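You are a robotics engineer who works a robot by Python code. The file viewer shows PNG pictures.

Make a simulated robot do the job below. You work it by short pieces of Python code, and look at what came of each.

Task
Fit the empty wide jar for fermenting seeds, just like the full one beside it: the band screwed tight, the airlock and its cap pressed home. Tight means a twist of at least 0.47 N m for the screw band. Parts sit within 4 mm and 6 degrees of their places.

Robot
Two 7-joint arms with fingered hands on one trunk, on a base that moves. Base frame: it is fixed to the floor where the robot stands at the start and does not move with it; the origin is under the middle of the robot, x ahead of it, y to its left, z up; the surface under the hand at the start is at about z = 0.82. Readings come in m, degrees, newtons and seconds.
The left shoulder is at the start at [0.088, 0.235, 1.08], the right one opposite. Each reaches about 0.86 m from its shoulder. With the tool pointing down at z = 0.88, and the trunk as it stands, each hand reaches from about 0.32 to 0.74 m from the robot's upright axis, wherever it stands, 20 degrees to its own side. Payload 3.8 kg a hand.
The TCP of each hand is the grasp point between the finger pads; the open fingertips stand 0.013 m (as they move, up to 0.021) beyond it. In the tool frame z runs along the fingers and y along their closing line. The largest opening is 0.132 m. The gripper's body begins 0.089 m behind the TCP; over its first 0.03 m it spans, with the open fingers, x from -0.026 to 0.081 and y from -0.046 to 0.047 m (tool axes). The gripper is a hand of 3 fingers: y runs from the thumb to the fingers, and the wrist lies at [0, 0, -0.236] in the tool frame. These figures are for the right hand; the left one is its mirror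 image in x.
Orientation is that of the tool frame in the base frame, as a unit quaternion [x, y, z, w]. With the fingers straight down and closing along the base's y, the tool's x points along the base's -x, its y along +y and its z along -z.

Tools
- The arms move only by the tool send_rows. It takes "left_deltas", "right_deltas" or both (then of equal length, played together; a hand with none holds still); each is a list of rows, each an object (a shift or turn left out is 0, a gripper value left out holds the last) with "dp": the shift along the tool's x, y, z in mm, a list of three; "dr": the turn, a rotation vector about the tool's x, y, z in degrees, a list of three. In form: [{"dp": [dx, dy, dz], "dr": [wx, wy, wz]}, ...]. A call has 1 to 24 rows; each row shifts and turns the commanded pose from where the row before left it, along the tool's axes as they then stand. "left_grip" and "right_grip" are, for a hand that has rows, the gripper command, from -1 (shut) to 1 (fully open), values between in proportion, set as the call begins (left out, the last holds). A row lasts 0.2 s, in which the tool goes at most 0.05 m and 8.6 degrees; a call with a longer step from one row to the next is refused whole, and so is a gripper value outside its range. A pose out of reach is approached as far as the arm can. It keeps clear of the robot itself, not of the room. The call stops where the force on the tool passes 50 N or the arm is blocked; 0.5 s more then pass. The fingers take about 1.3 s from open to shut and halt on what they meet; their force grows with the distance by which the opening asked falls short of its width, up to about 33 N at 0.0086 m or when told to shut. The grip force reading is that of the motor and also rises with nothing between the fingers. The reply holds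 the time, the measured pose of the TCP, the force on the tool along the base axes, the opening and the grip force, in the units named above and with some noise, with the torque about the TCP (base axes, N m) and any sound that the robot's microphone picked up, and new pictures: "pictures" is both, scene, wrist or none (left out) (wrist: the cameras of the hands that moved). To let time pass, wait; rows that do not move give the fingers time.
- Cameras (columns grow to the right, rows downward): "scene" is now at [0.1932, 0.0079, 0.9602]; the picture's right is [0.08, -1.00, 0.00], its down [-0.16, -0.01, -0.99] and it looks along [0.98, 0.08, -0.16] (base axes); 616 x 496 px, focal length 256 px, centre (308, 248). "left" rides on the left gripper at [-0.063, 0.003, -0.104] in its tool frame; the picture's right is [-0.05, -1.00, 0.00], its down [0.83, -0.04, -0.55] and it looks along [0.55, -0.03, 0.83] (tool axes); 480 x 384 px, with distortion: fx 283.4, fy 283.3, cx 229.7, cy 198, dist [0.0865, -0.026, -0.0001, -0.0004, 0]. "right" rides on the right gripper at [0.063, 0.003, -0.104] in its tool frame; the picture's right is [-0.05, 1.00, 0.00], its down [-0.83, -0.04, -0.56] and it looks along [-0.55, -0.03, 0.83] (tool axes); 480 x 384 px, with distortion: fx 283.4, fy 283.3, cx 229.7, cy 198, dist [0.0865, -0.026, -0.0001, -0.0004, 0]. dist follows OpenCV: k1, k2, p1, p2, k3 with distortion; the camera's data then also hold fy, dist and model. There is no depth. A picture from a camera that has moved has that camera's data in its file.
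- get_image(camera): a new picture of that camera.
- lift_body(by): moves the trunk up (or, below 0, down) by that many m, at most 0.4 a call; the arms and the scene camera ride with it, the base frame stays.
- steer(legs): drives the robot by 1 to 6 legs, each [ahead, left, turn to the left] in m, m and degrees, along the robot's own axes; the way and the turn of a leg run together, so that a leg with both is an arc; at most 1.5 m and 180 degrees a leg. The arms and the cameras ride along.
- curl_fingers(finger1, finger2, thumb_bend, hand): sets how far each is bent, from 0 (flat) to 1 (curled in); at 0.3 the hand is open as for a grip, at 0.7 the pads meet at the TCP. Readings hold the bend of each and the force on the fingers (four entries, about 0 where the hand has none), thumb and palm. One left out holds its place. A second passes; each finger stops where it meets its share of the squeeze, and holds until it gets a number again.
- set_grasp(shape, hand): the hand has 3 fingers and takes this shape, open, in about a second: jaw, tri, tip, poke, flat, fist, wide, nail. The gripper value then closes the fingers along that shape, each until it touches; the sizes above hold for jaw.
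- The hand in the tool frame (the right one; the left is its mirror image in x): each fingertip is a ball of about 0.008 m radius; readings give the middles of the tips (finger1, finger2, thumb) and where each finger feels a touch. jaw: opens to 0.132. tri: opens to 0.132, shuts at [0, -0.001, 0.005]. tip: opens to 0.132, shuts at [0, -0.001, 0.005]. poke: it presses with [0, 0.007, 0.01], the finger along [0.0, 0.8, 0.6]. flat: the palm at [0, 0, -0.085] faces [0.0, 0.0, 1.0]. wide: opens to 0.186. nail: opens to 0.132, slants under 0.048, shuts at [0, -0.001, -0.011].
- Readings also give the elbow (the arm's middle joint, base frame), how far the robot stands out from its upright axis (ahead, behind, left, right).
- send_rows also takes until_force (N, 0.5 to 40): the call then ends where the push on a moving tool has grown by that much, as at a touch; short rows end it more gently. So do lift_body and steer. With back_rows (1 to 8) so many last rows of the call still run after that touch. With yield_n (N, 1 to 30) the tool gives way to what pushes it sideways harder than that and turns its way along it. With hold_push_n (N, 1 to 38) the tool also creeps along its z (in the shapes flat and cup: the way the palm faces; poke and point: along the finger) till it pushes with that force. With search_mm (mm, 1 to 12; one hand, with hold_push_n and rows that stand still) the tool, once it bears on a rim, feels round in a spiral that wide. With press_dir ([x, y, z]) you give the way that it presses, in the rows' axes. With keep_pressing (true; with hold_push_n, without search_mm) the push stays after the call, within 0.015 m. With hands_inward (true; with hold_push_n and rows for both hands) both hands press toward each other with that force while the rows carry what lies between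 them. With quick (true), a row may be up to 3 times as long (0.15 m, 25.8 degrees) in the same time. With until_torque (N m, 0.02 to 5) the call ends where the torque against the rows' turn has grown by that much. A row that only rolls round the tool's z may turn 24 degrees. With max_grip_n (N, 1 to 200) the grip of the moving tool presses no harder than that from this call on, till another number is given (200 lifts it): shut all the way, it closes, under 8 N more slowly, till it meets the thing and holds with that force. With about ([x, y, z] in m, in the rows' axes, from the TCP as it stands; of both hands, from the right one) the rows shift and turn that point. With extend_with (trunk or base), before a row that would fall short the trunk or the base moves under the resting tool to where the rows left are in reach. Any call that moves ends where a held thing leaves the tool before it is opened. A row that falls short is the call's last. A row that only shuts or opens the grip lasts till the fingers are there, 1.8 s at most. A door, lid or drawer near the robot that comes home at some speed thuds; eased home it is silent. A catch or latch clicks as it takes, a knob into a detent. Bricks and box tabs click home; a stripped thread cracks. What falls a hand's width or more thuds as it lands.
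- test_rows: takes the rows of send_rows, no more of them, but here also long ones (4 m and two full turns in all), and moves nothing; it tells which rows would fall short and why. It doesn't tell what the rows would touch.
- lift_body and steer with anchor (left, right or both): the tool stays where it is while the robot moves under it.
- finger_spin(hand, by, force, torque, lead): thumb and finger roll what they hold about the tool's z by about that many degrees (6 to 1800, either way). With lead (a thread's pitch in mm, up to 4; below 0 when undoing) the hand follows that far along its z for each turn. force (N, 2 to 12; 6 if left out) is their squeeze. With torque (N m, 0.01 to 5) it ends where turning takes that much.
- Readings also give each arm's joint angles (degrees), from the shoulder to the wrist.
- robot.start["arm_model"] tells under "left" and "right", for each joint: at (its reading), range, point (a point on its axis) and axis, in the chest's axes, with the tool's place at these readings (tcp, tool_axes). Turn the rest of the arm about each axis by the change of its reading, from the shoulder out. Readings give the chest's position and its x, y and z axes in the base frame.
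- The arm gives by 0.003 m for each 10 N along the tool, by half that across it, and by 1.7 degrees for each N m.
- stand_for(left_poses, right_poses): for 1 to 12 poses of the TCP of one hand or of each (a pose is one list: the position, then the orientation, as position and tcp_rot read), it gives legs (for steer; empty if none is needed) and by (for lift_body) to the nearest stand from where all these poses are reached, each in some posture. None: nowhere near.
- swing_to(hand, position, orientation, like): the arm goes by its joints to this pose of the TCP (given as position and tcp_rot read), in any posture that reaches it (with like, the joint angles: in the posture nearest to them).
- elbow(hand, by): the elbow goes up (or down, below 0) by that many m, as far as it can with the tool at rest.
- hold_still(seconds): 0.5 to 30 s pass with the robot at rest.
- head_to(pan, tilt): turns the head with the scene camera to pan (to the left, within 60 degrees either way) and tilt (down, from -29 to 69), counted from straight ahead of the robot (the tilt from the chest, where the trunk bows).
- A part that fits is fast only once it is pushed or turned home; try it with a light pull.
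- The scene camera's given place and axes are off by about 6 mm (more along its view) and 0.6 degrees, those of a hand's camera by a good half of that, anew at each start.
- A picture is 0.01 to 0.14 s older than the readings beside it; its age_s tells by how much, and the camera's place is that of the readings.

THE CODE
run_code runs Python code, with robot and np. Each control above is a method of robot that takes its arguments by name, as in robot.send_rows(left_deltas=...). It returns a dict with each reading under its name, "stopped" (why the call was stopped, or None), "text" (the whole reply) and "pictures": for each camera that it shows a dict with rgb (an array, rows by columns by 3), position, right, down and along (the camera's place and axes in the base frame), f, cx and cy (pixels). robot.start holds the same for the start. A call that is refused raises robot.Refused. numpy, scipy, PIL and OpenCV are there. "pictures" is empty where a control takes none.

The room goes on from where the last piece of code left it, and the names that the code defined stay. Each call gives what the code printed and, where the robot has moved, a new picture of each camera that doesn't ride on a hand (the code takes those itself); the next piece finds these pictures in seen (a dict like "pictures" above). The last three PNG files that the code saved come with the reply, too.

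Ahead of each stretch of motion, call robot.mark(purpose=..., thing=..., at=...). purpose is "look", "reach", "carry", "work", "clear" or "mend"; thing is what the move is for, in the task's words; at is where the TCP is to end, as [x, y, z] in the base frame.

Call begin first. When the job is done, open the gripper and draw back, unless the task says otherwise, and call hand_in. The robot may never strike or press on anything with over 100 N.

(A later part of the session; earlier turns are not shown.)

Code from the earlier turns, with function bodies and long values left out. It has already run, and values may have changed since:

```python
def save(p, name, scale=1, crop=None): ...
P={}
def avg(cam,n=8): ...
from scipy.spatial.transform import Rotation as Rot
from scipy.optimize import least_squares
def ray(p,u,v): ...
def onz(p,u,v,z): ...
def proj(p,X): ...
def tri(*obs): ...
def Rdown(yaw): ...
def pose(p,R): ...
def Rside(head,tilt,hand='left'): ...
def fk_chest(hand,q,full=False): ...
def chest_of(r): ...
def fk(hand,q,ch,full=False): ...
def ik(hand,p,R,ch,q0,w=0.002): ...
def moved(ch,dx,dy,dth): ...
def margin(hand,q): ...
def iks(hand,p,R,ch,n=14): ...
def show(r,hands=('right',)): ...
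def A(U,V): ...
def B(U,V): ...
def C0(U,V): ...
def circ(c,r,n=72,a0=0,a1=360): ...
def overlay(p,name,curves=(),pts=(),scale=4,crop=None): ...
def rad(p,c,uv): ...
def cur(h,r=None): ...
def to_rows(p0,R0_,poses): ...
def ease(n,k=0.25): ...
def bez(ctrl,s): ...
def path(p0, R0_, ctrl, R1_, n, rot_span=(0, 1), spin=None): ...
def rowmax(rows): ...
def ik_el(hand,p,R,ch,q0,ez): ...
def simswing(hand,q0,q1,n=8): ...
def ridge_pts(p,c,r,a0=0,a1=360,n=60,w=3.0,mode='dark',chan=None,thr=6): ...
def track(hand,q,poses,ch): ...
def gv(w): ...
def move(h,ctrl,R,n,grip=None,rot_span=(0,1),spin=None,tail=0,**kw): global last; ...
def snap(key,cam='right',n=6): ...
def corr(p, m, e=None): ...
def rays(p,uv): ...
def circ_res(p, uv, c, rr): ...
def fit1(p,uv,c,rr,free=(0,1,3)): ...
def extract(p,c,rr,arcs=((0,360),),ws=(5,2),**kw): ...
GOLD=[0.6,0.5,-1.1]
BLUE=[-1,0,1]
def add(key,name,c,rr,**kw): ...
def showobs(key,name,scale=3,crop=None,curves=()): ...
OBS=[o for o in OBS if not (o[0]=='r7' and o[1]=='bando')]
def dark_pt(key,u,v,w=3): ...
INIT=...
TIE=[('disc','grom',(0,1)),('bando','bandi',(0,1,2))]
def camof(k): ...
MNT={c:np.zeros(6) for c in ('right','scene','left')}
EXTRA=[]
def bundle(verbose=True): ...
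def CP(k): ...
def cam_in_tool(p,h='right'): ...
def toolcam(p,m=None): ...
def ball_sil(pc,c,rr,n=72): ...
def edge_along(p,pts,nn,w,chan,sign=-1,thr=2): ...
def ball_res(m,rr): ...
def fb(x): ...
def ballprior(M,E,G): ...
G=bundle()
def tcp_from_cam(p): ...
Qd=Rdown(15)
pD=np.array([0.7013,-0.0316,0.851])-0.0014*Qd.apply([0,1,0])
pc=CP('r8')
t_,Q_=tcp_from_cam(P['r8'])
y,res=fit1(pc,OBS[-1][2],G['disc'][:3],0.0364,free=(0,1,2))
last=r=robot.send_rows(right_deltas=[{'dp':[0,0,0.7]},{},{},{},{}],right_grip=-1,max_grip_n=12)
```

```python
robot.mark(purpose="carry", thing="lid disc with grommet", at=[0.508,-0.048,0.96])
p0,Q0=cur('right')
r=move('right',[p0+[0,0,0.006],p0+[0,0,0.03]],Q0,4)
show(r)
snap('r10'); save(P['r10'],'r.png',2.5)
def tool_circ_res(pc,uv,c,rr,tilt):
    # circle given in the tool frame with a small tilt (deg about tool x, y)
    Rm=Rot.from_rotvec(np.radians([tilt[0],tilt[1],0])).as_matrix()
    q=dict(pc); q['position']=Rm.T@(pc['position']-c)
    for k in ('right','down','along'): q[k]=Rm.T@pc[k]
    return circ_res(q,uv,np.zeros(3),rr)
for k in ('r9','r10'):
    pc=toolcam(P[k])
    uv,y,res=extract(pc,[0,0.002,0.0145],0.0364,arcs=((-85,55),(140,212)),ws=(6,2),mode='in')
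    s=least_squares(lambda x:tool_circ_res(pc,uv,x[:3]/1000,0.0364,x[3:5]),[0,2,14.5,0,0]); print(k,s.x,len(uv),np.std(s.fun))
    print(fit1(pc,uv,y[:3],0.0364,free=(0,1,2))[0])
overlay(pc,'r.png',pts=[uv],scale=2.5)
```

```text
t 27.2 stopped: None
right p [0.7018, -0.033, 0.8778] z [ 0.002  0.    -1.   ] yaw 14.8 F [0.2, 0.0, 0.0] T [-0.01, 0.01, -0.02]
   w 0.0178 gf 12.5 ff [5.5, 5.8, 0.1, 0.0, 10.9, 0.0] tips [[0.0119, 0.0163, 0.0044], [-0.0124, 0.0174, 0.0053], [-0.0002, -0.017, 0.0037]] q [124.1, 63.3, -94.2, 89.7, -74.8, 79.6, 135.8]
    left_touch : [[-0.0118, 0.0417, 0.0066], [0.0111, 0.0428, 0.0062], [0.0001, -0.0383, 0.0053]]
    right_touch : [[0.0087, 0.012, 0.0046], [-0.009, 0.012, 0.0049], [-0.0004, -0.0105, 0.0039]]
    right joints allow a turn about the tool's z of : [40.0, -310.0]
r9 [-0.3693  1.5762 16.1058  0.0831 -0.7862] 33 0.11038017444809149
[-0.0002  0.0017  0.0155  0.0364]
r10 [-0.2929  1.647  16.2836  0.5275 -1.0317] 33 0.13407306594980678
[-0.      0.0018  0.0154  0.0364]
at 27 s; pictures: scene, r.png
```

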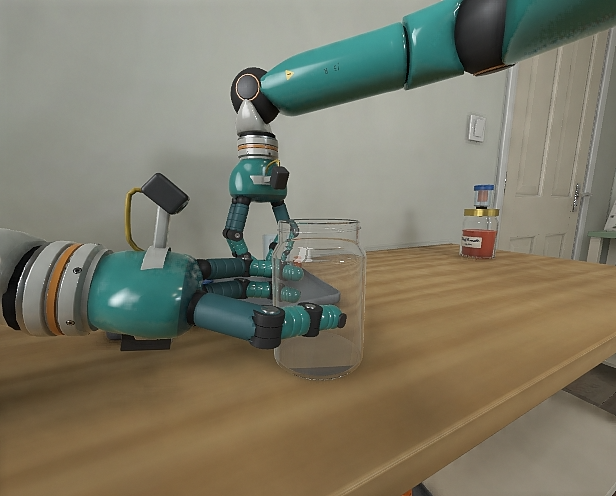

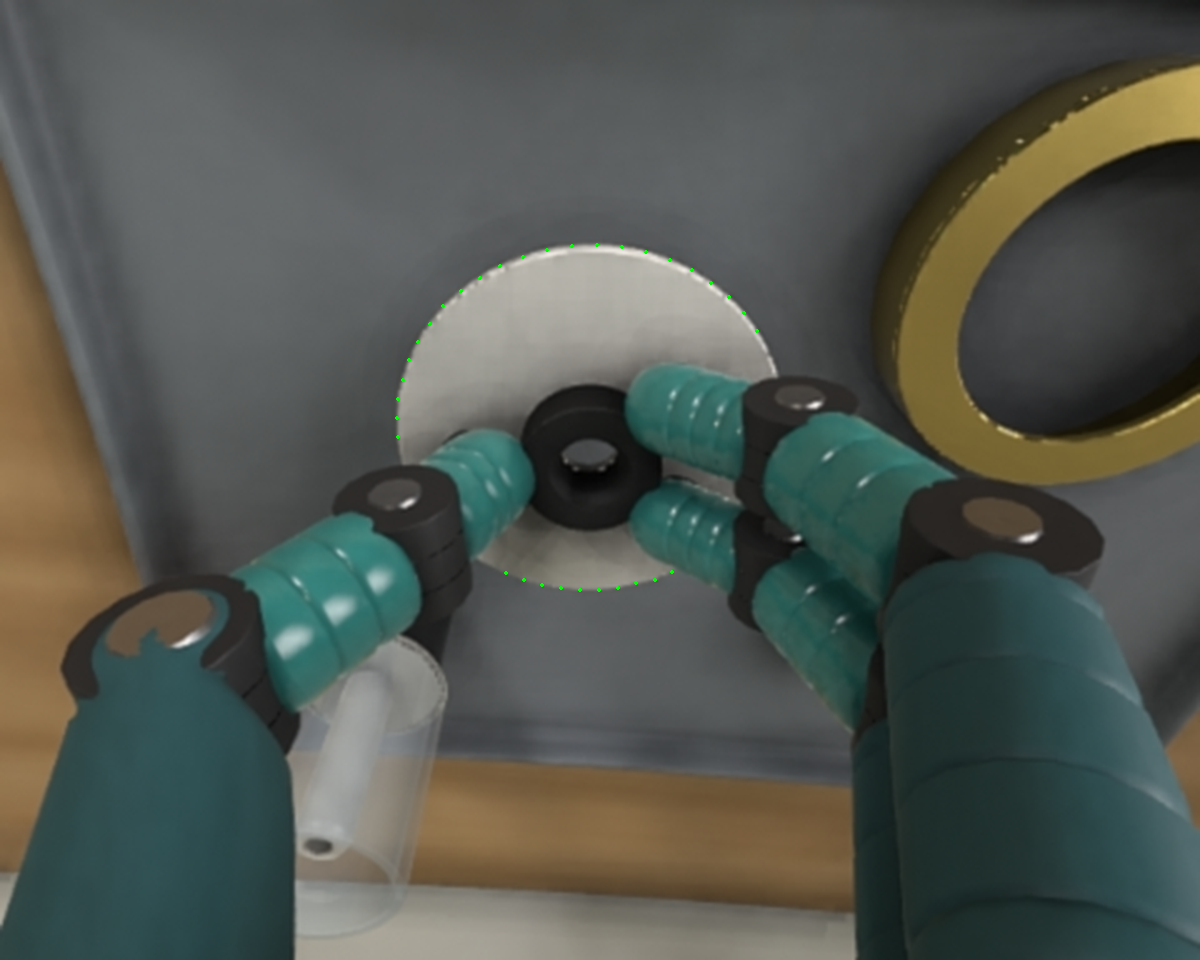

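```python
EXTRA[:]=[lambda M,E,G: np.r_[ballprior(M,E,G)[:2],(M['right'][2]+2.0)/1.0]]
G=bundle(False); print(MNT['right'],G['disc'])
for k,c in (('r1',[0.506,-0.051,0.943]),('r5',[0.506,-0.052,0.943]),('r0',[0.506,-0.051,0.943])):
    pc=CP(k)
    arcs=((0,360),) if k!='r0' else ((-170,20),)
    uv,y,res=extract(pc,c,0.035,arcs=arcs,ws=(4,2.5),mode='dark',thr=10); print(k,y,len(uv),np.median(np.abs(res)))
    if k=='r5': overlay(pc,'a.png',curves=[circ(y[:3],y[3])],pts=[uv],scale=8,crop=(220,10,320,115))
    if k=='r0': overlay(pc,'b.png',curves=[circ(y[:3],y[3])],pts=[uv],scale=8,crop=(320,135,410,215))
snap('s10','scene')
pc=P['s10']; uv,y,res=extract(pc,[0.508,-0.048,0.944],0.035,ws=(3,),mode='dark',thr=8); 
overlay(pc,'c.png',curves=[circ([0.508,-0.048,0.944],0.035)],scale=8,crop=(265,205,375,275))
```

```text
[-0.5015 -3.2536 -1.9785  0.4479 -0.316  -0.1532] [ 0.6996 -0.0318  0.8316  0.0363]
r1 [ 0.5078 -0.0493  0.943   0.035 ] 49 0.13752736455476064
r5 [ 0.5102 -0.0529  0.943   0.035 ] 42 0.08027671326951002
r0 [ 0.5103 -0.0465  0.943   0.0358] 21 0.04419599436075397
at 27 s; pictures: a.png, b.png, c.png
```

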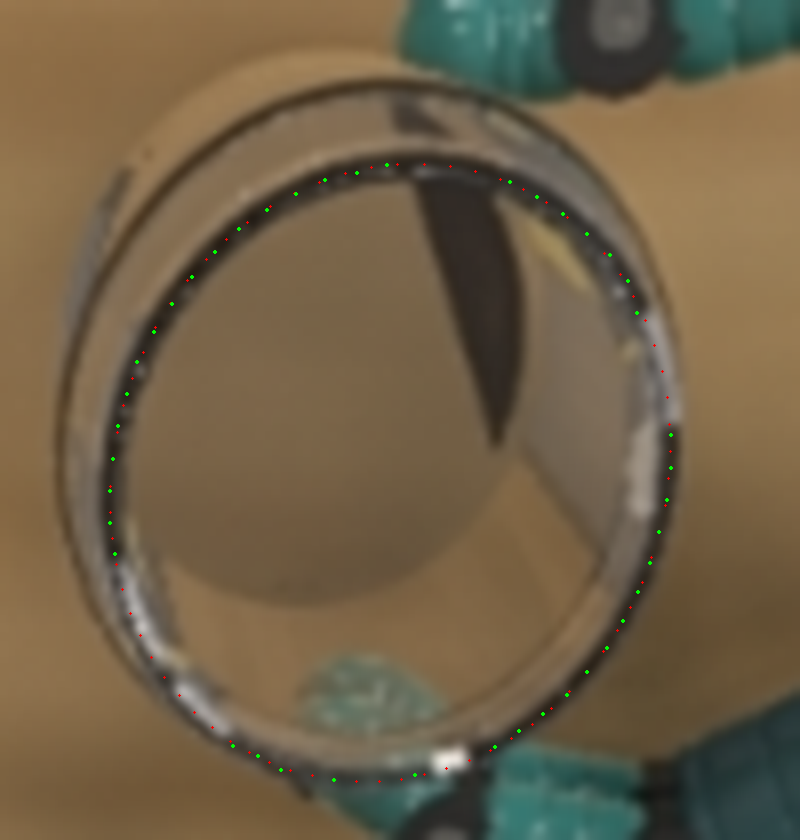

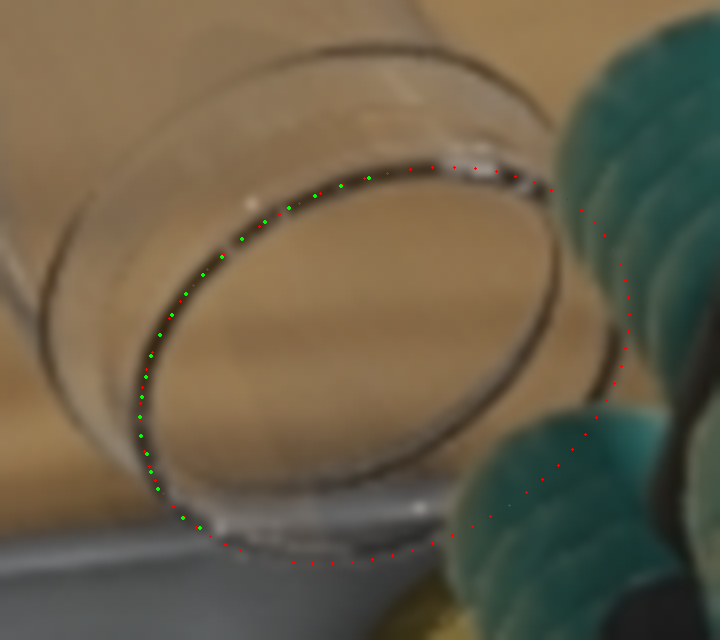

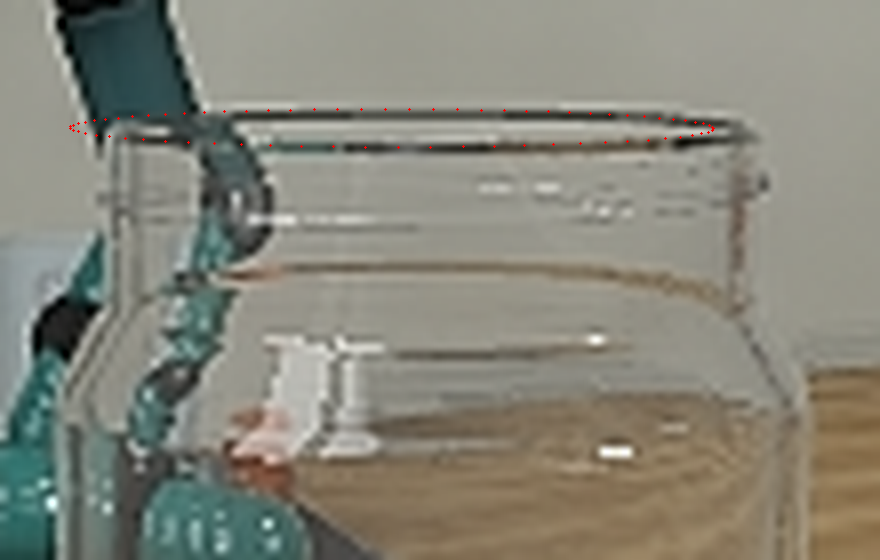

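```python
Qj=Rdown(70); discT=np.array([0,0.0018,0.0147])
pJ=np.array([0.510,-0.052,0.99])-Qj.apply(discT)
p0,Q0=cur('right')
r=move('right',[p0+[0,0,0.13],[0.58,-0.05,1.05],pJ+[0,0,0.025],pJ],Qj,13,rot_span=(0.1,1))
show(r,('right','left'))
snap('r11'); snap('s11','scene'); save(P['r11'],'r.png',2.5); save(P['s11'],'s.png',5,(230,110,420,290))
```

```text
t 30.2 stopped: None
right p [0.5114, -0.0524, 1.0043] z [-0.005  0.004 -1.   ] yaw 70.2 F [-0.6, 0.4, 0.6] T [0.03, 0.0, 0.01]
   w 0.0177 gf 11.9 ff [5.5, 5.9, 0.0, 0.0, 10.9, 0.0] tips [[0.0119, 0.0163, 0.0044], [-0.0124, 0.0174, 0.0053], [-0.0002, -0.017, 0.0037]] q [137.0, 80.3, -79.9, 126.3, -60.5, 91.6, 106.3]
left p [0.5077, -0.0391, 0.8776] z [ 0.032 -0.984 -0.173] yaw -88.4 F [-1.0, 0.2, 0.4] T [-0.03, -0.04, 0.01]
   w 0.0734 gf 33.1 ff [15.6, 15.5, 0.0, 0.0, 30.6, 0.0] tips [[-0.0128, 0.0468, 0.0053], [0.0124, 0.0463, 0.005], [0.0, -0.0444, 0.0039]] q [76.6, 42.0, -62.2, 112.5, -69.5, 22.0, -140.0]
    left_touch : [[-0.0115, 0.042, 0.0057], [0.0109, 0.0422, 0.0056], [-0.0002, -0.0389, 0.0051]]
    right_touch : [[0.0091, 0.0114, 0.0049], [-0.0092, 0.0128, 0.0046], [0.0007, -0.0097, 0.0039]]
    right joints allow a turn about the tool's z of : [70.0, -290.0]
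at 30 s; pictures: scene, r.png, s.png
```

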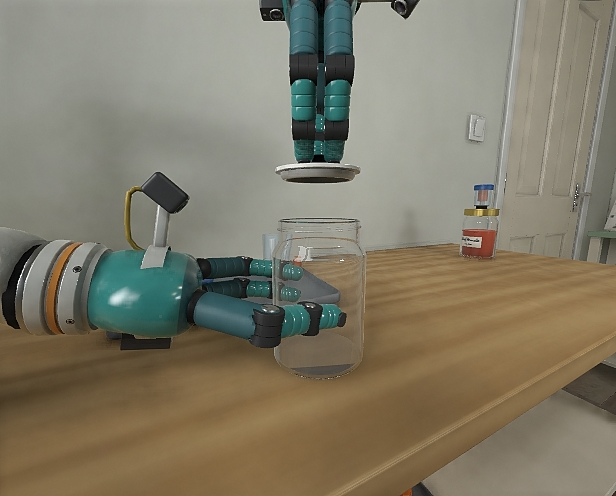

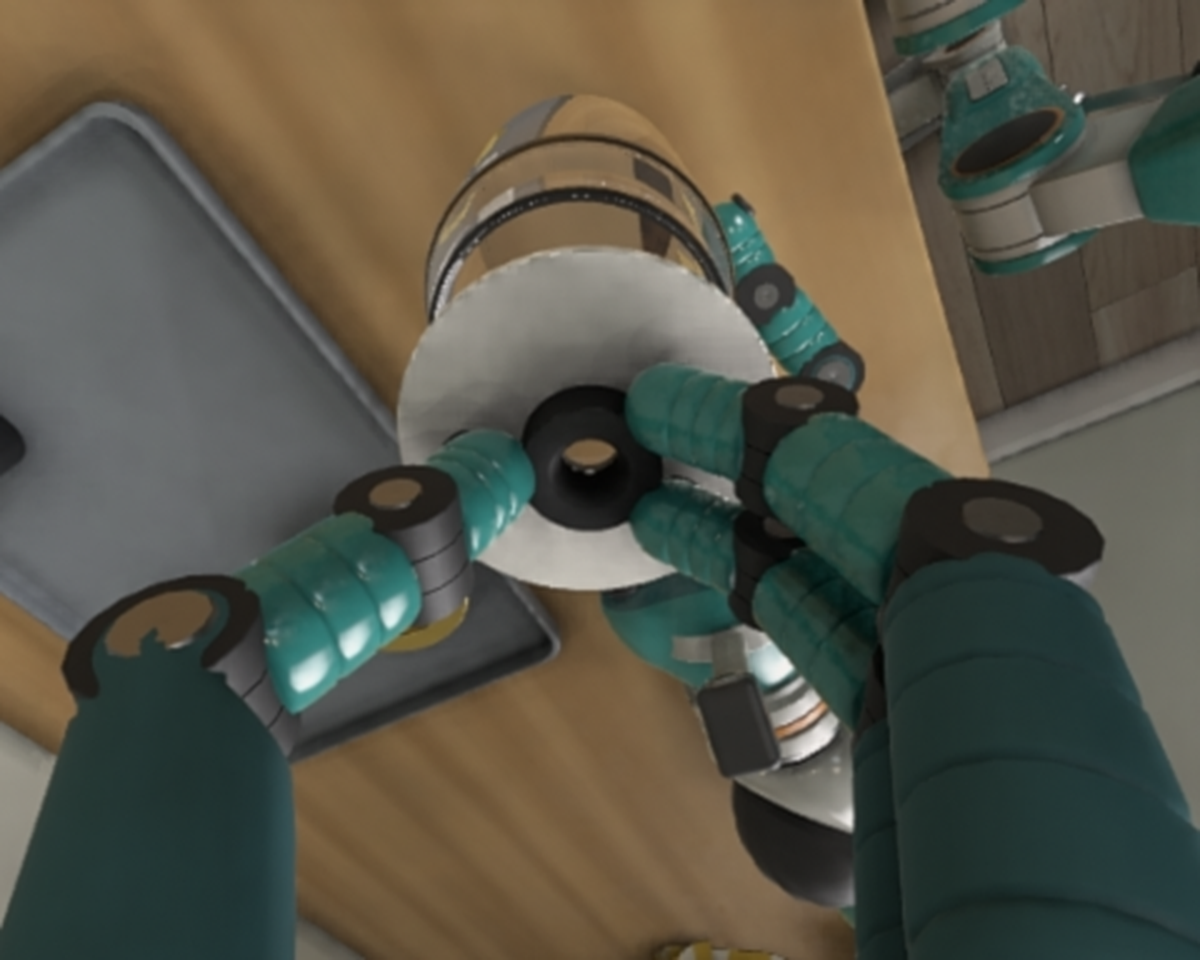

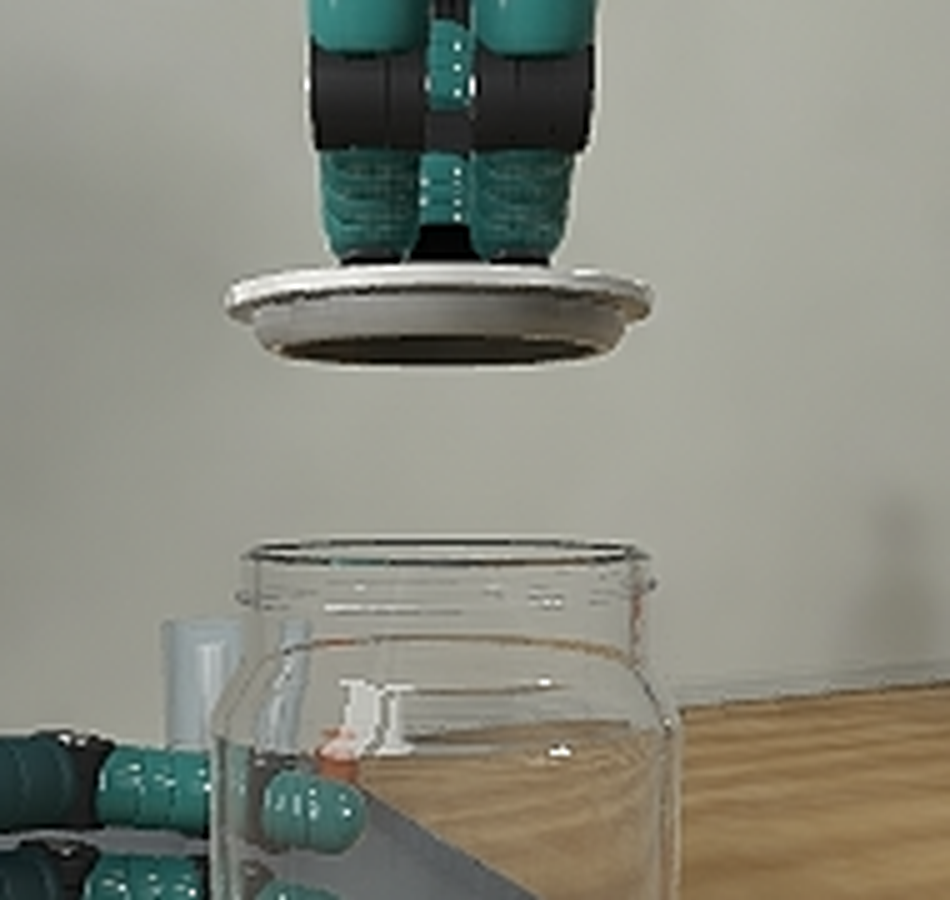

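```python
pc=CP('r11'); t_,Q_=tcp_from_cam(P['r11']); print('tcp cam',t_,Q_.apply([0,0,1]))
uv,y,res=extract(pc,[0.510,-0.052,0.947],0.0345,arcs=((175,325),),ws=(5,3),mode='dark',thr=10); print(y,len(uv))
for z in (0.944,0.947,0.950): print(z,fit1(pc,uv,np.r_[y[:2],z],0.0345)[0])
overlay(pc,'a.png',curves=[circ(y[:3],y[3])],pts=[uv],scale=7,crop=(160,30,310,150))
pt=toolcam(P['r11']); uv2,y2,res=extract(pt,[0,0.002,0.0147],0.0363,arcs=((-85,-40),(30,55),(140,212)),ws=(3,2),mode='in')
y2=fit1(pt,uv2,y2[:3],0.0363,free=(0,1,2))[0]; print('disc in tool',y2,'base',t_+Q_.apply(y2[:3]))
ps_=P['s11']; dc=t_+Q_.apply(y2[:3])
print('scene: disc',proj(ps_,dc),'seen',230+439.5/5,110+293/5,' rim',proj(ps_,y[:3]),'seen',230+444/5,110+554/5)
```

```text
tcp cam [ 0.5124 -0.0541  1.0041] [-0.004   0.0061 -1.    ]
[ 0.5093 -0.0569  0.947   0.0329] 8
0.944 [ 0.5097 -0.056   0.944   0.0334]
0.947 [ 0.5093 -0.0571  0.947   0.0327]
0.95 [ 0.5089 -0.0582  0.95    0.0321]
disc in tool [0.0002 0.0018 0.0147 0.0363] base [ 0.5106 -0.0536  0.9894]
scene: disc [[319.0332 167.0734]] seen 317.9 168.6  rim [[322.5981 216.2146]] seen 318.8 220.8
at 30 s; pictures: a.png
```

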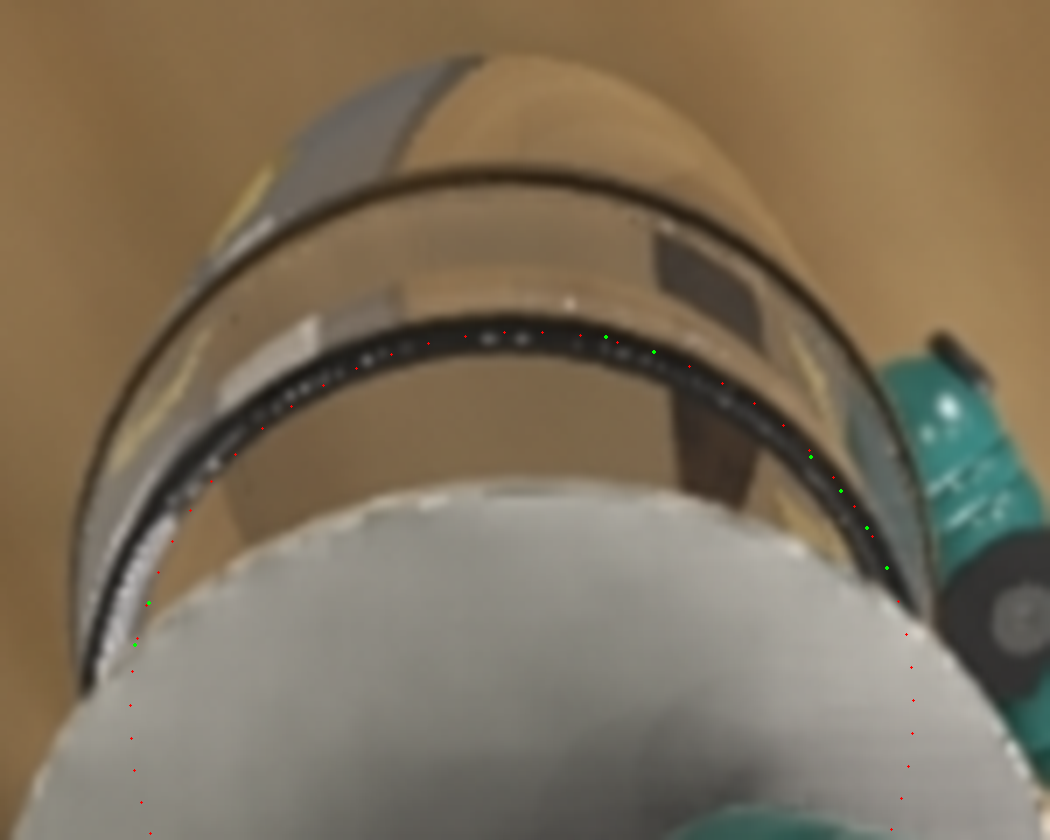

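```python
man=np.array([(82,690),(100,595),(150,497),(250,395),(350,341),(500,314),(650,333),(780,402),(870,505),(918,610)])/7+[160,30]
y,res=fit1(pc,man,[0.51,-0.054,0.943],0.036); print(y,res)
uv,y,res=extract(pc,y[:3],y[3],arcs=((175,325),),ws=(2,1.5),mode='out',thr=4); print(y,len(uv),np.std(res))
for z in (0.941,0.943,0.945): print(z,fit1(pc,uv,np.r_[y[:2],z],0.036)[0])
overlay(pc,'a.png',curves=[circ(y[:3],y[3])],pts=[uv],scale=7,crop=(160,30,310,150))
print(proj(ps_,y[:3]))
```

```text
[ 0.5117 -0.0543  0.943   0.0369] [ 0.1001 -0.1611 -0.0497  0.016   0.0485  0.3824 -0.1639 -0.2933  0.1069
  0.0522]
[ 0.5119 -0.0544  0.943   0.0368] 24 0.15836113188521647
0.941 [ 0.5122 -0.0536  0.941   0.0372]
0.943 [ 0.5119 -0.0544  0.943   0.0368]
0.945 [ 0.5116 -0.0551  0.945   0.0363]
[[318.8618 220.5964]]
at 30 s; pictures: a.png
```

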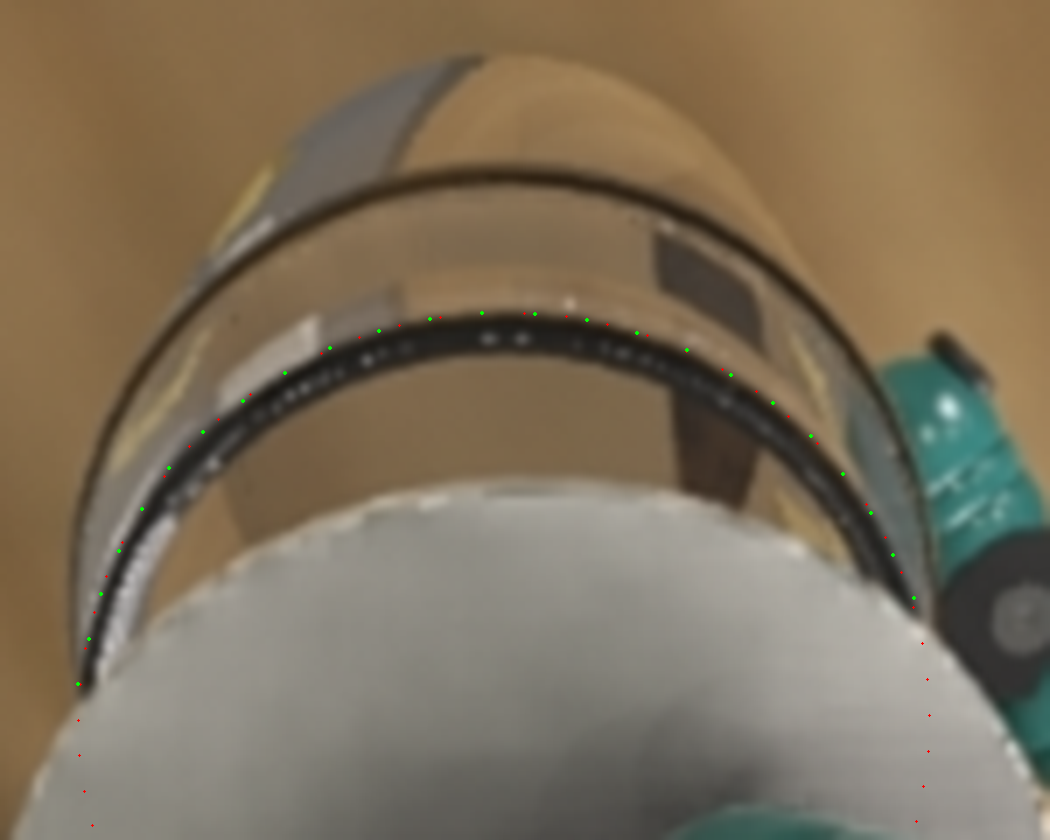

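```python
def rel(h,d,n,grip=None,level=True,**kw):
    p0,Q0=cur(h); return move(h,[p0+np.array(d)],Q0,n,grip=grip,**kw)
def down(h,steps,**kw):
    global last
    p0,Q0=cur(h); d=Q0.inv().apply([0,0,-1.0])
    last=robot.send_rows(**{h+'_deltas':[{'dp':(d*s).tolist()} for s in steps]},**kw); return last
p0,Q0=cur('right')
r=move('right',[p0+[0.0011,-0.0014,-0.012],p0+[0.0011,-0.0014,-0.029]],Rdown(70),4)
show(r)
snap('s12','scene',4); snap('r12','right',4)
r=down('right',[3,3,2,2,1.5,1.5,1,1,1,1],until_force=3)
show(r,('right','left'))
snap('s13','scene'); snap('r13')
save(P['s12'],'a.png',6,(255,170,385,260)); save(P['s13'],'b.png',6,(255,170,385,260)); save(P['r13'],'c.png',2.5)
```

```text
t 31.3 stopped: None
right p [0.5133, -0.0553, 0.9756] z [ 0.006 -0.001 -1.   ] yaw 70.2 F [0.3, 0.4, -0.7] T [0.03, -0.02, -0.02]
   w 0.0177 gf 12.0 ff [5.5, 5.8, 0.0, 0.1, 11.0, 0.0] tips [[0.0117, 0.0159, 0.0049], [-0.0124, 0.0174, 0.0053], [-0.0002, -0.017, 0.0037]] q [133.9, 80.5, -81.1, 129.3, -64.4, 88.7, 107.5]
    left_touch : [[-0.0124, 0.042, 0.0057], [0.0107, 0.0425, 0.0053], [0.0001, -0.0389, 0.0051]]
    right_touch : [[0.009, 0.0113, 0.0049], [-0.0091, 0.0122, 0.0055], [-0.0003, -0.0101, 0.0038]]
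    right joints allow a turn about the tool's z of : [70.0, -290.0]
t 33.5 stopped: stopped in row 8 (right hand): the force on the tool changed by as much as was asked; the commanded pose now lies on the row's line, as far along as the tool got
right p [0.513, -0.0546, 0.9628] z [ 0.006 -0.001 -1.   ] yaw 70.2 F [0.1, 0.1, 1.1] T [0.0, -0.02, -0.02]
   w 0.0175 gf 11.6 ff [5.8, 5.9, 0.0, 0.1, 11.9, 0.0] tips [[0.0117, 0.0159, 0.0049], [-0.0114, 0.0158, 0.0058], [-0.0002, -0.017, 0.0037]] q [132.4, 80.5, -81.5, 130.2, -66.1, 87.5, 107.9]
left p [0.5076, -0.0391, 0.8776] z [ 0.034 -0.984 -0.173] yaw -87.7 F [0.1, -0.3, 1.0] T [0.03, -0.08, -0.01]
   w 0.0734 gf 32.9 ff [15.5, 15.4, 0.0, 0.0, 30.6, 0.1] tips [[-0.0128, 0.0468, 0.0053], [0.0124, 0.0463, 0.005], [0.0, -0.0444, 0.0039]] q [76.6, 42.0, -62.2, 112.5, -69.5, 22.0, -140.0]
    left_touch : [[-0.0119, 0.0423, 0.0059], [0.0109, 0.0421, 0.0056], [0.0, -0.0384, 0.0049]]
    right_touch : [[0.0095, 0.0108, 0.0044], [-0.0092, 0.0127, 0.0056], [-0.0002, -0.0109, 0.0055]]
    right joints allow a turn about the tool's z of : [70.0, -290.0]
    stopped in row 8 (right hand) : the force on the tool changed by as much as was asked; the commanded pose now lies on the row's line, as far along as the tool got
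at 34 s; pictures: scene, a.png, b.png, c.png
```

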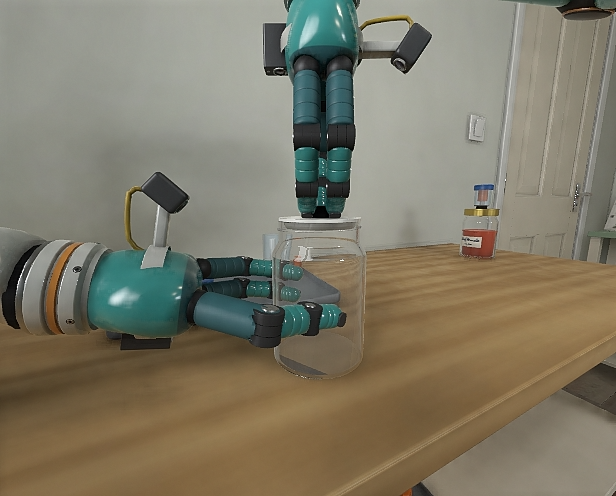

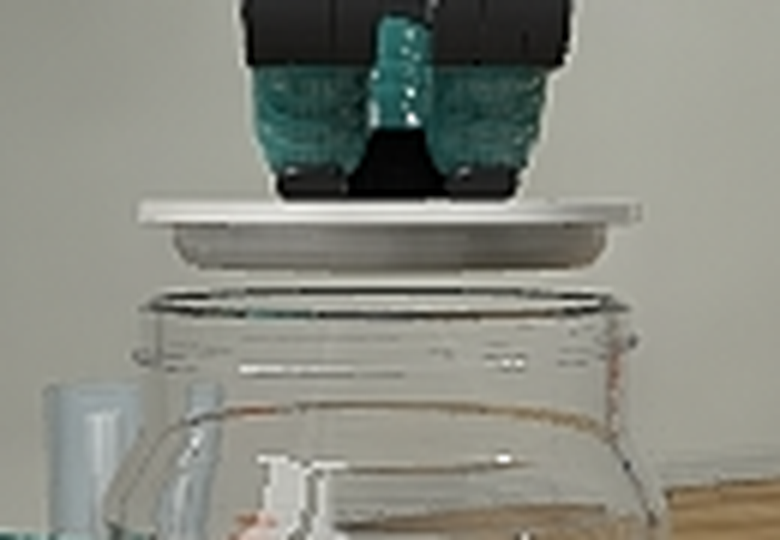

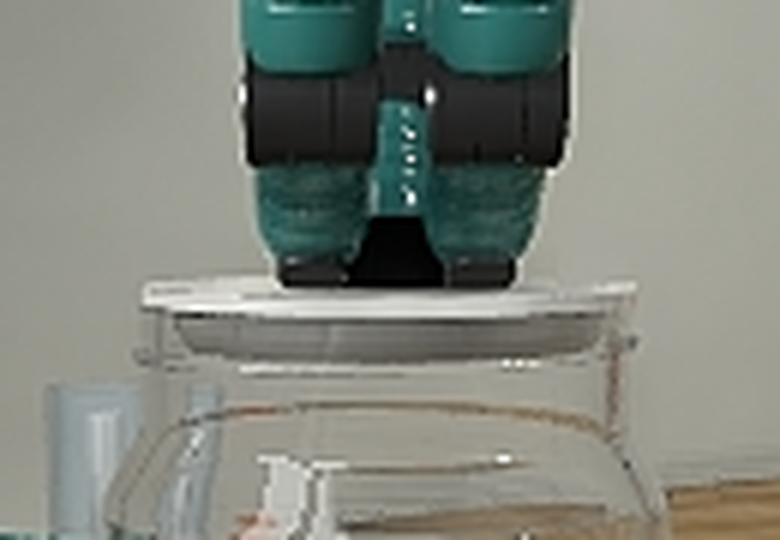

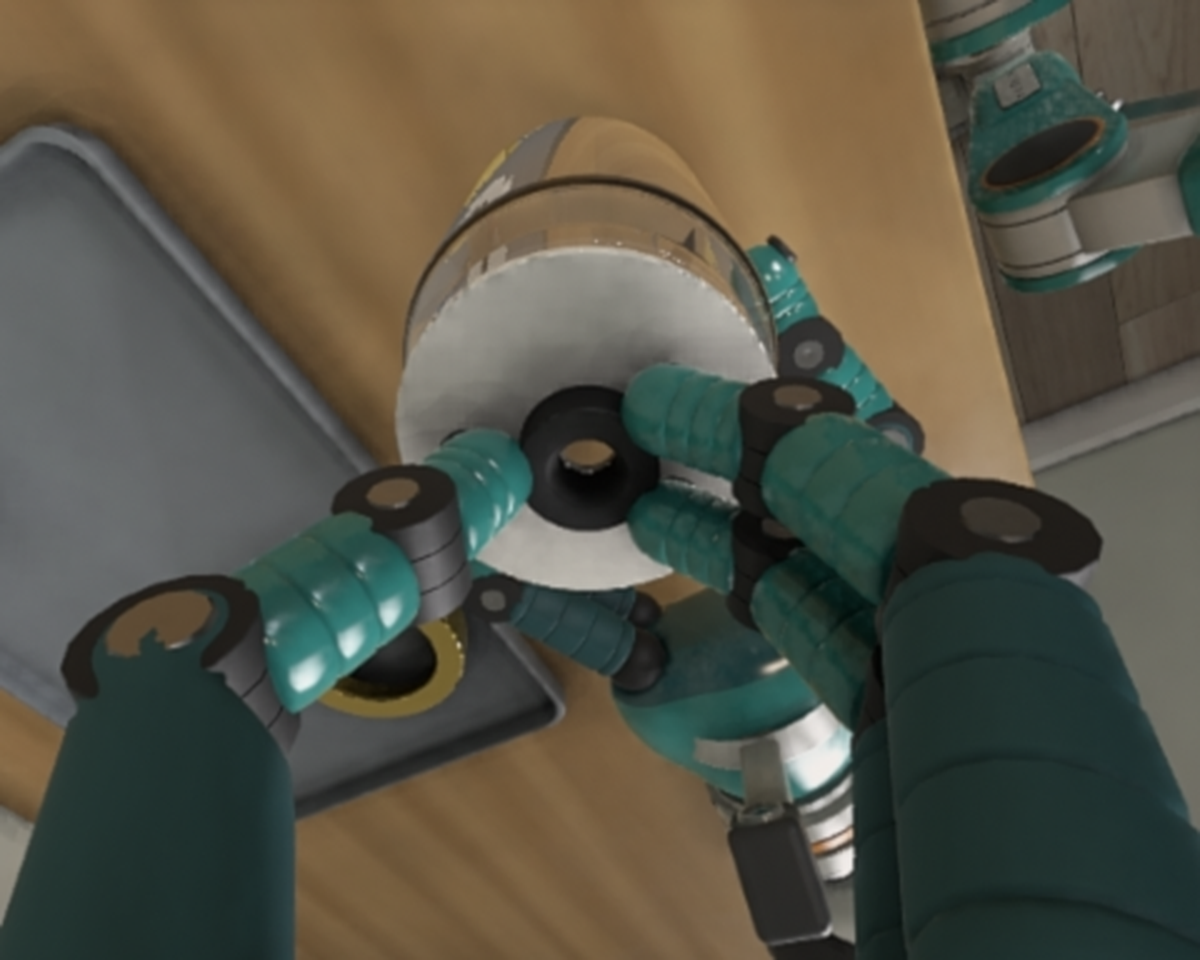

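```python
robot.mark(purpose="clear", thing="lid disc with grommet", at=[0.52,-0.047,1.02])
p0,Q0=cur('right')
ps=[(p0,Q0),(p0+[0,0,0.001],Q0)]+path(p0+[0,0,0.001],Q0,[p0+[0,0,0.035],p0+[0.008,0.006,0.06]],Rdown(92),5,(0.25,1))
rows=to_rows(p0,Q0,ps); print(rowmax(rows))
last=r=robot.send_rows(right_deltas=rows,right_grip=gv(0.108))
show(r,('right','left'))
snap('r14'); snap('s14','scene'); save(P['r14'],'r.png',2.5); save(P['s14'],'s.png',6,(255,170,385,260))
```

```text
(np.float64(15.5), np.float64(7.1))
t 36.7 stopped: None
right p [0.5209, -0.0491, 1.0218] z [-0.003 -0.006 -1.   ] yaw 91.8 F [-0.1, 0.1, -0.6] T [-0.02, 0.01, -0.03]
   w 0.1078 gf 0.1 ff [0.1, 0.1, 0.0, 0.0, 0.1, 0.0] tips [[0.0122, 0.0625, 0.0052], [-0.012, 0.0625, 0.0056], [0.0003, -0.0631, 0.0043]] q [135.2, 78.3, -75.0, 122.3, -59.8, 96.3, 84.4]
left p [0.5076, -0.0391, 0.8776] z [ 0.032 -0.984 -0.173] yaw -88.4 F [-0.1, 0.5, 0.7] T [0.02, -0.09, 0.01]
   w 0.0734 gf 32.9 ff [15.5, 15.5, 0.0, 0.0, 30.6, 0.0] tips [[-0.0128, 0.0468, 0.0053], [0.0124, 0.0463, 0.005], [0.0, -0.0444, 0.0039]] q [76.6, 42.0, -62.2, 112.5, -69.5, 22.0, -140.0]
    left_touch : [[-0.0119, 0.0428, 0.0061], [0.011, 0.0415, 0.0057], [-0.0011, -0.0386, 0.0052]]
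    right joints allow a turn about the tool's z of : [90.0, -260.0]
at 37 s; pictures: scene, r.png, s.png
```

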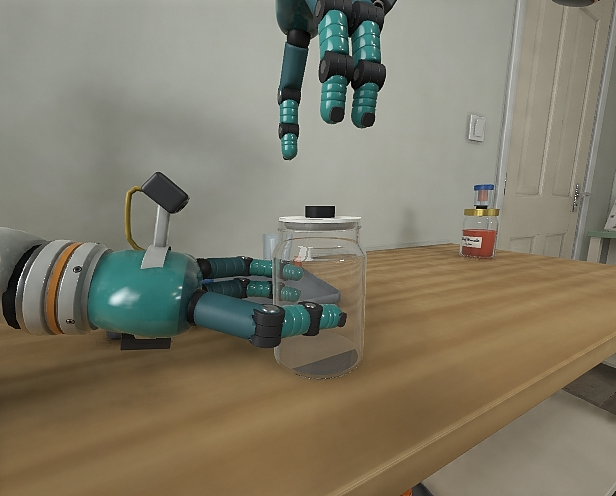

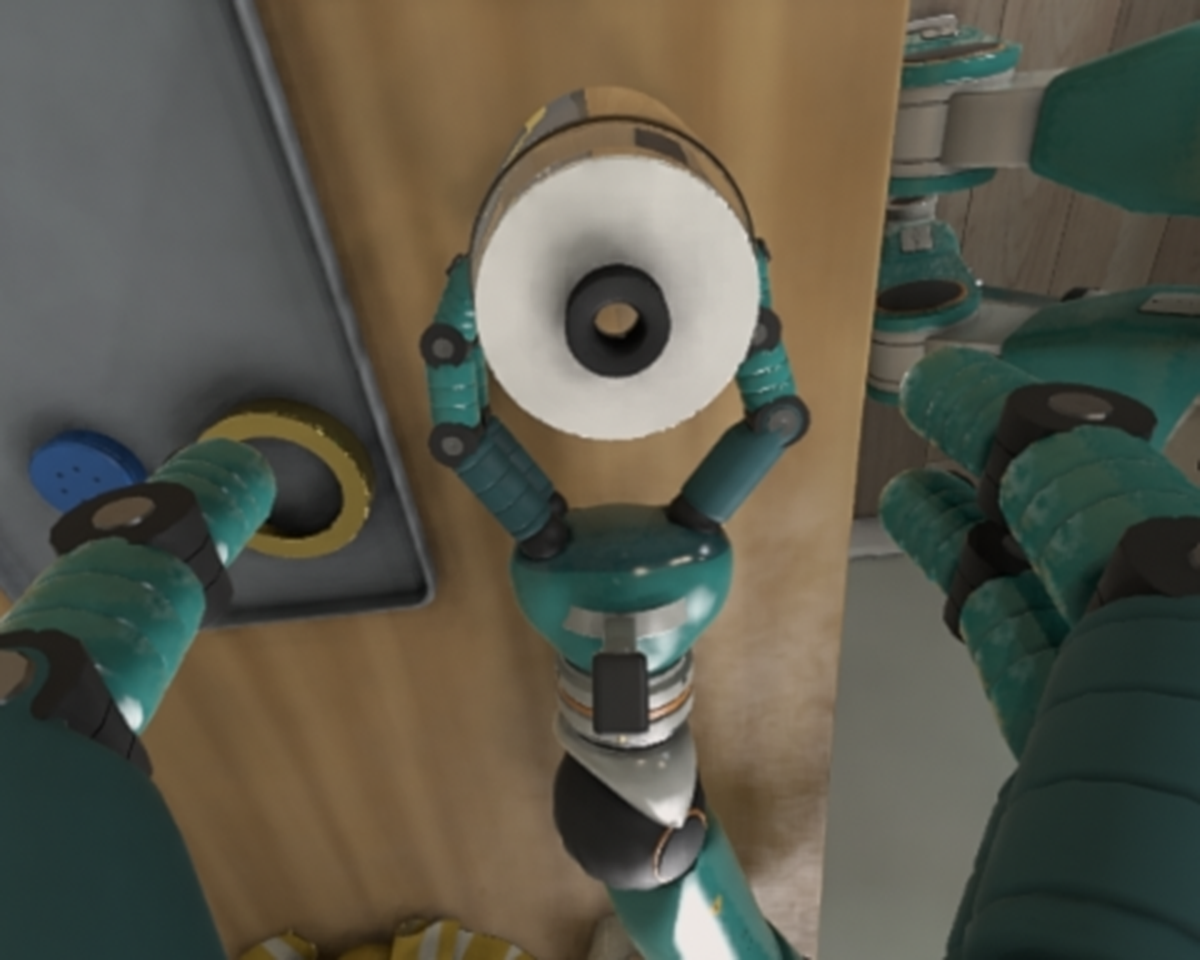

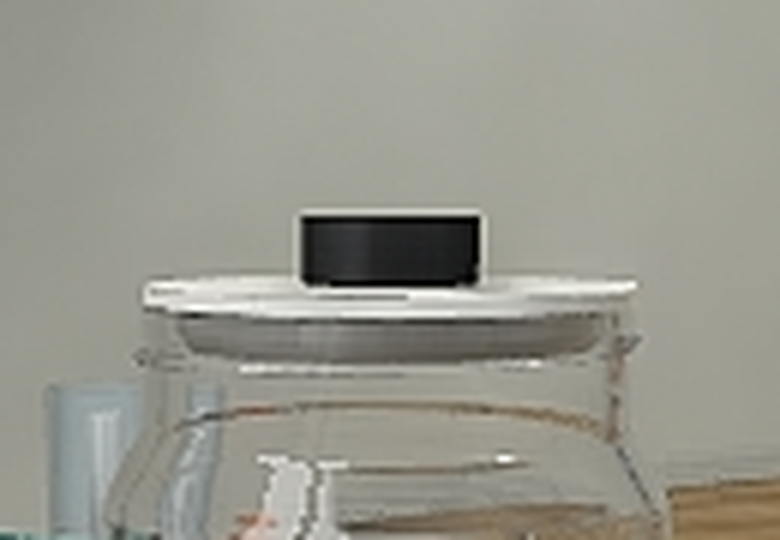

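```python
def add2(key,name,c,rr,**kw):
    uv,y,res=extract(CP(key),c,rr,**kw); OBS.append((key,name,uv)); print(key,name,y,len(uv),round(float(np.median(np.abs(res))),2)); return y
y=add2('r14','disc2',[0.5115,-0.054,0.948],0.0363,mode='in',ws=(5,2))
INIT['disc2']=list(y); TIE.append(('disc','disc2',(3,)))
add2('r14','bando',G['bando'][:3],0.0403,mode='in',chan=GOLD,arcs=((80,150),),ws=(3,),thr=3)
add2('r14','blue',G['blue'][:3],0.0222,mode='in',chan=BLUE,arcs=((-50,50),),ws=(3,),thr=3)
G=bundle()
robot.mark(purpose="reach", thing="screw band", at=[0.661,0.065,0.839])
bc=G['bando'][:3]
p0,Q0=cur('right')
r=move('right',[p0+[0.07,0.0,0.02],[bc[0],bc[1]-0.01,1.0],[bc[0],bc[1],0.90]],Rdown(188),14,rot_span=(0,0.98))
show(r)
snap('r15'); save(P['r15'],'r.png',2.5)
```

```text
r14 disc2 [ 0.5124 -0.0541  0.948   0.0363] 60 0.18
r14 bando [0.6641 0.0644 0.8422 0.0398] 11 0.05
r14 blue [0.7576 0.0628 0.8357 0.0217] 8 0.1
cost 23.7
right [-0.59 -2.93 -1.46  0.41 -0.24 -0.11] +- [0.55 0.77 0.93 0.14 0.14 0.21]
bandi [0.6622 0.0646 0.8423 0.0286] +- [1.  0.8 1.3 0.2]
bando [0.6622 0.0646 0.8423 0.0401] +- [1.  0.8 1.4 0.2]
blue [0.7538 0.0631 0.8362 0.0221] +- [1.4 1.  1.7 0.2]
disc [ 0.7005 -0.0315  0.8316  0.0363] +- [0.9 0.7 1.3 0.1]
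disc2 [ 0.5113 -0.0533  0.9477  0.0363] +- [0.7 0.9 1.5 0.2]
float [ 0.8028 -0.114   0.8553  0.0106] +- [1.6 0.9 2.1 0.2]
grom [ 0.7005 -0.0315  0.8417  0.0129] +- [0.9 0.7 1.4 0.2]
tube [ 0.7838 -0.0688  0.8975  0.    ] +- [ 1.2  0.9  1.5 50. ]
{'r5': [0.16, -0.17, -0.08, -0.04, -0.02, -0.09], 'r6': [-0.09, -0.71, 0.16, -0.13, -0.01, 0.03], 'r7': [-0.66, 0.45, 0.85, -0.01, 0.02, -0.05], 'r8': [0.88, 0.04, -0.56, -0.02, 0.0, -0.01]}
t 39.8 stopped: None
right p [0.6631, 0.0649, 0.9023] z [-0.004 -0.    -1.   ] yaw -172.1 F [-0.1, -0.8, 0.4] T [0.03, 0.0, 0.03]
   w 0.1076 gf 0.1 ff [0.1, 0.0, 0.0, 0.1, 0.0, 0.0] tips [[0.0122, 0.0625, 0.0052], [-0.012, 0.0625, 0.0056], [0.0003, -0.0631, 0.0043]] q [118.5, 50.9, -75.7, 88.8, -81.3, 91.7, -23.2]
    left_touch : [[-0.0115, 0.0421, 0.0061], [0.0107, 0.0424, 0.0059], [-0.0001, -0.0388, 0.0056]]
    right joints allow a turn about the tool's z of : [200.0, -150.0]
at 40 s; pictures: scene, r.png
```

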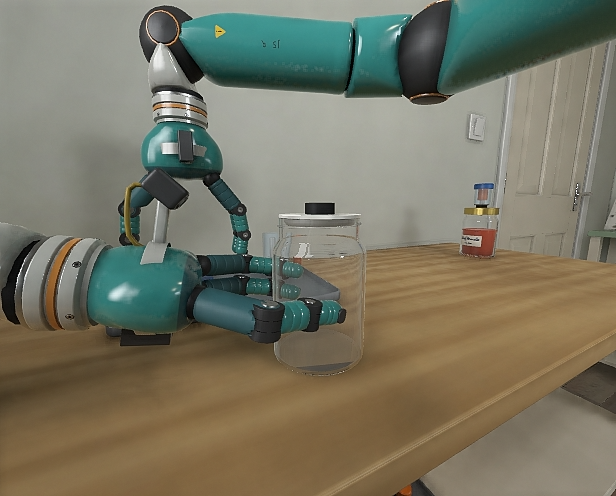

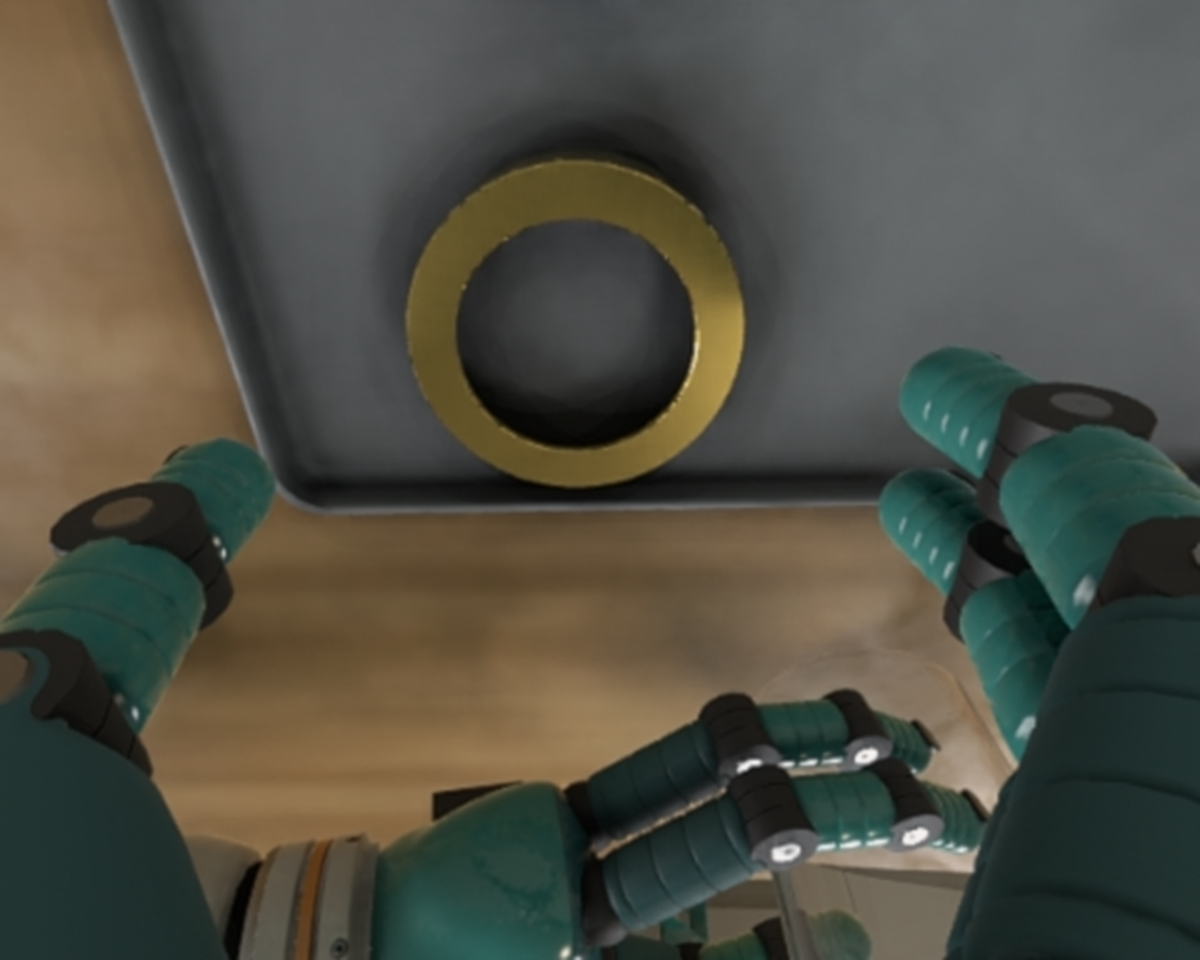

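```python
add2('r15','bando',G['bando'][:3],0.0401,mode='in',chan=GOLD,arcs=((95,280),),ws=(5,2),thr=3)
add2('r15','bandi',G['bando'][:3],0.0286,mode='out',chan=GOLD,arcs=((-80,95),),ws=(5,2),thr=3)
G=bundle()
t_,Q_=tcp_from_cam(P['r15']); print(t_,Q_.apply([0,0,1]))
pc=CP('r15'); b=G['bando']
overlay(pc,'a.png',curves=[circ(b[:3],b[3]),circ(b[:3],G['bandi'][3]),circ(b[:3]-[0,0,0.018],b[3])],scale=6,crop=(150,50,310,210))
pc=CP('r8')
overlay(pc,'b.png',curves=[circ(b[:3],b[3]),circ(b[:3],G['bandi'][3]),circ(b[:3]-[0,0,0.018],b[3])],scale=5,crop=(350,20,480,240))
```

```text
r15 bando [0.6651 0.0652 0.8423 0.0399] 30 0.11
r15 bandi [0.6656 0.0653 0.8423 0.0286] 29 0.11
cost 28.2
right [-0.56 -2.15 -0.67  0.43 -0.29  0.  ] +- [0.49 0.84 1.03 0.13 0.13 0.2 ]
bandi [0.6638 0.0652 0.8417 0.0287] +- [0.5 0.5 1.4 0.1]
bando [0.6637 0.0652 0.8417 0.0401] +- [0.6 0.5 1.4 0.2]
blue [0.7553 0.0633 0.8357 0.0221] +- [1.1 0.9 1.8 0.2]
disc [ 0.7017 -0.0312  0.8311  0.0363] +- [0.6 0.5 1.4 0.1]
disc2 [ 0.512  -0.0524  0.9472  0.0363] +- [0.6 0.8 1.6 0.2]
float [ 0.804  -0.1141  0.8547  0.0106] +- [1.5 0.8 2.1 0.2]
grom [ 0.7017 -0.0313  0.8413  0.013 ] +- [0.6 0.5 1.5 0.2]
tube [ 0.785  -0.0689  0.897   0.    ] +- [ 1.1  0.7  1.6 50. ]
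{'r5': [0.1, -0.09, 0.05, -0.0, -0.03, -0.07], 'r6': [0.0, -0.85, 0.21, -0.12, -0.04, 0.01], 'r7': [-0.49, 0.5, 0.71, -0.01, 0.01, -0.07], 'r8': [1.01, 0.1, -0.67, -0.02, 0.0, -0.0]}
[0.6637 0.064  0.9012] [-0.0059  0.0022 -1.    ]
at 40 s; pictures: a.png, b.png
```

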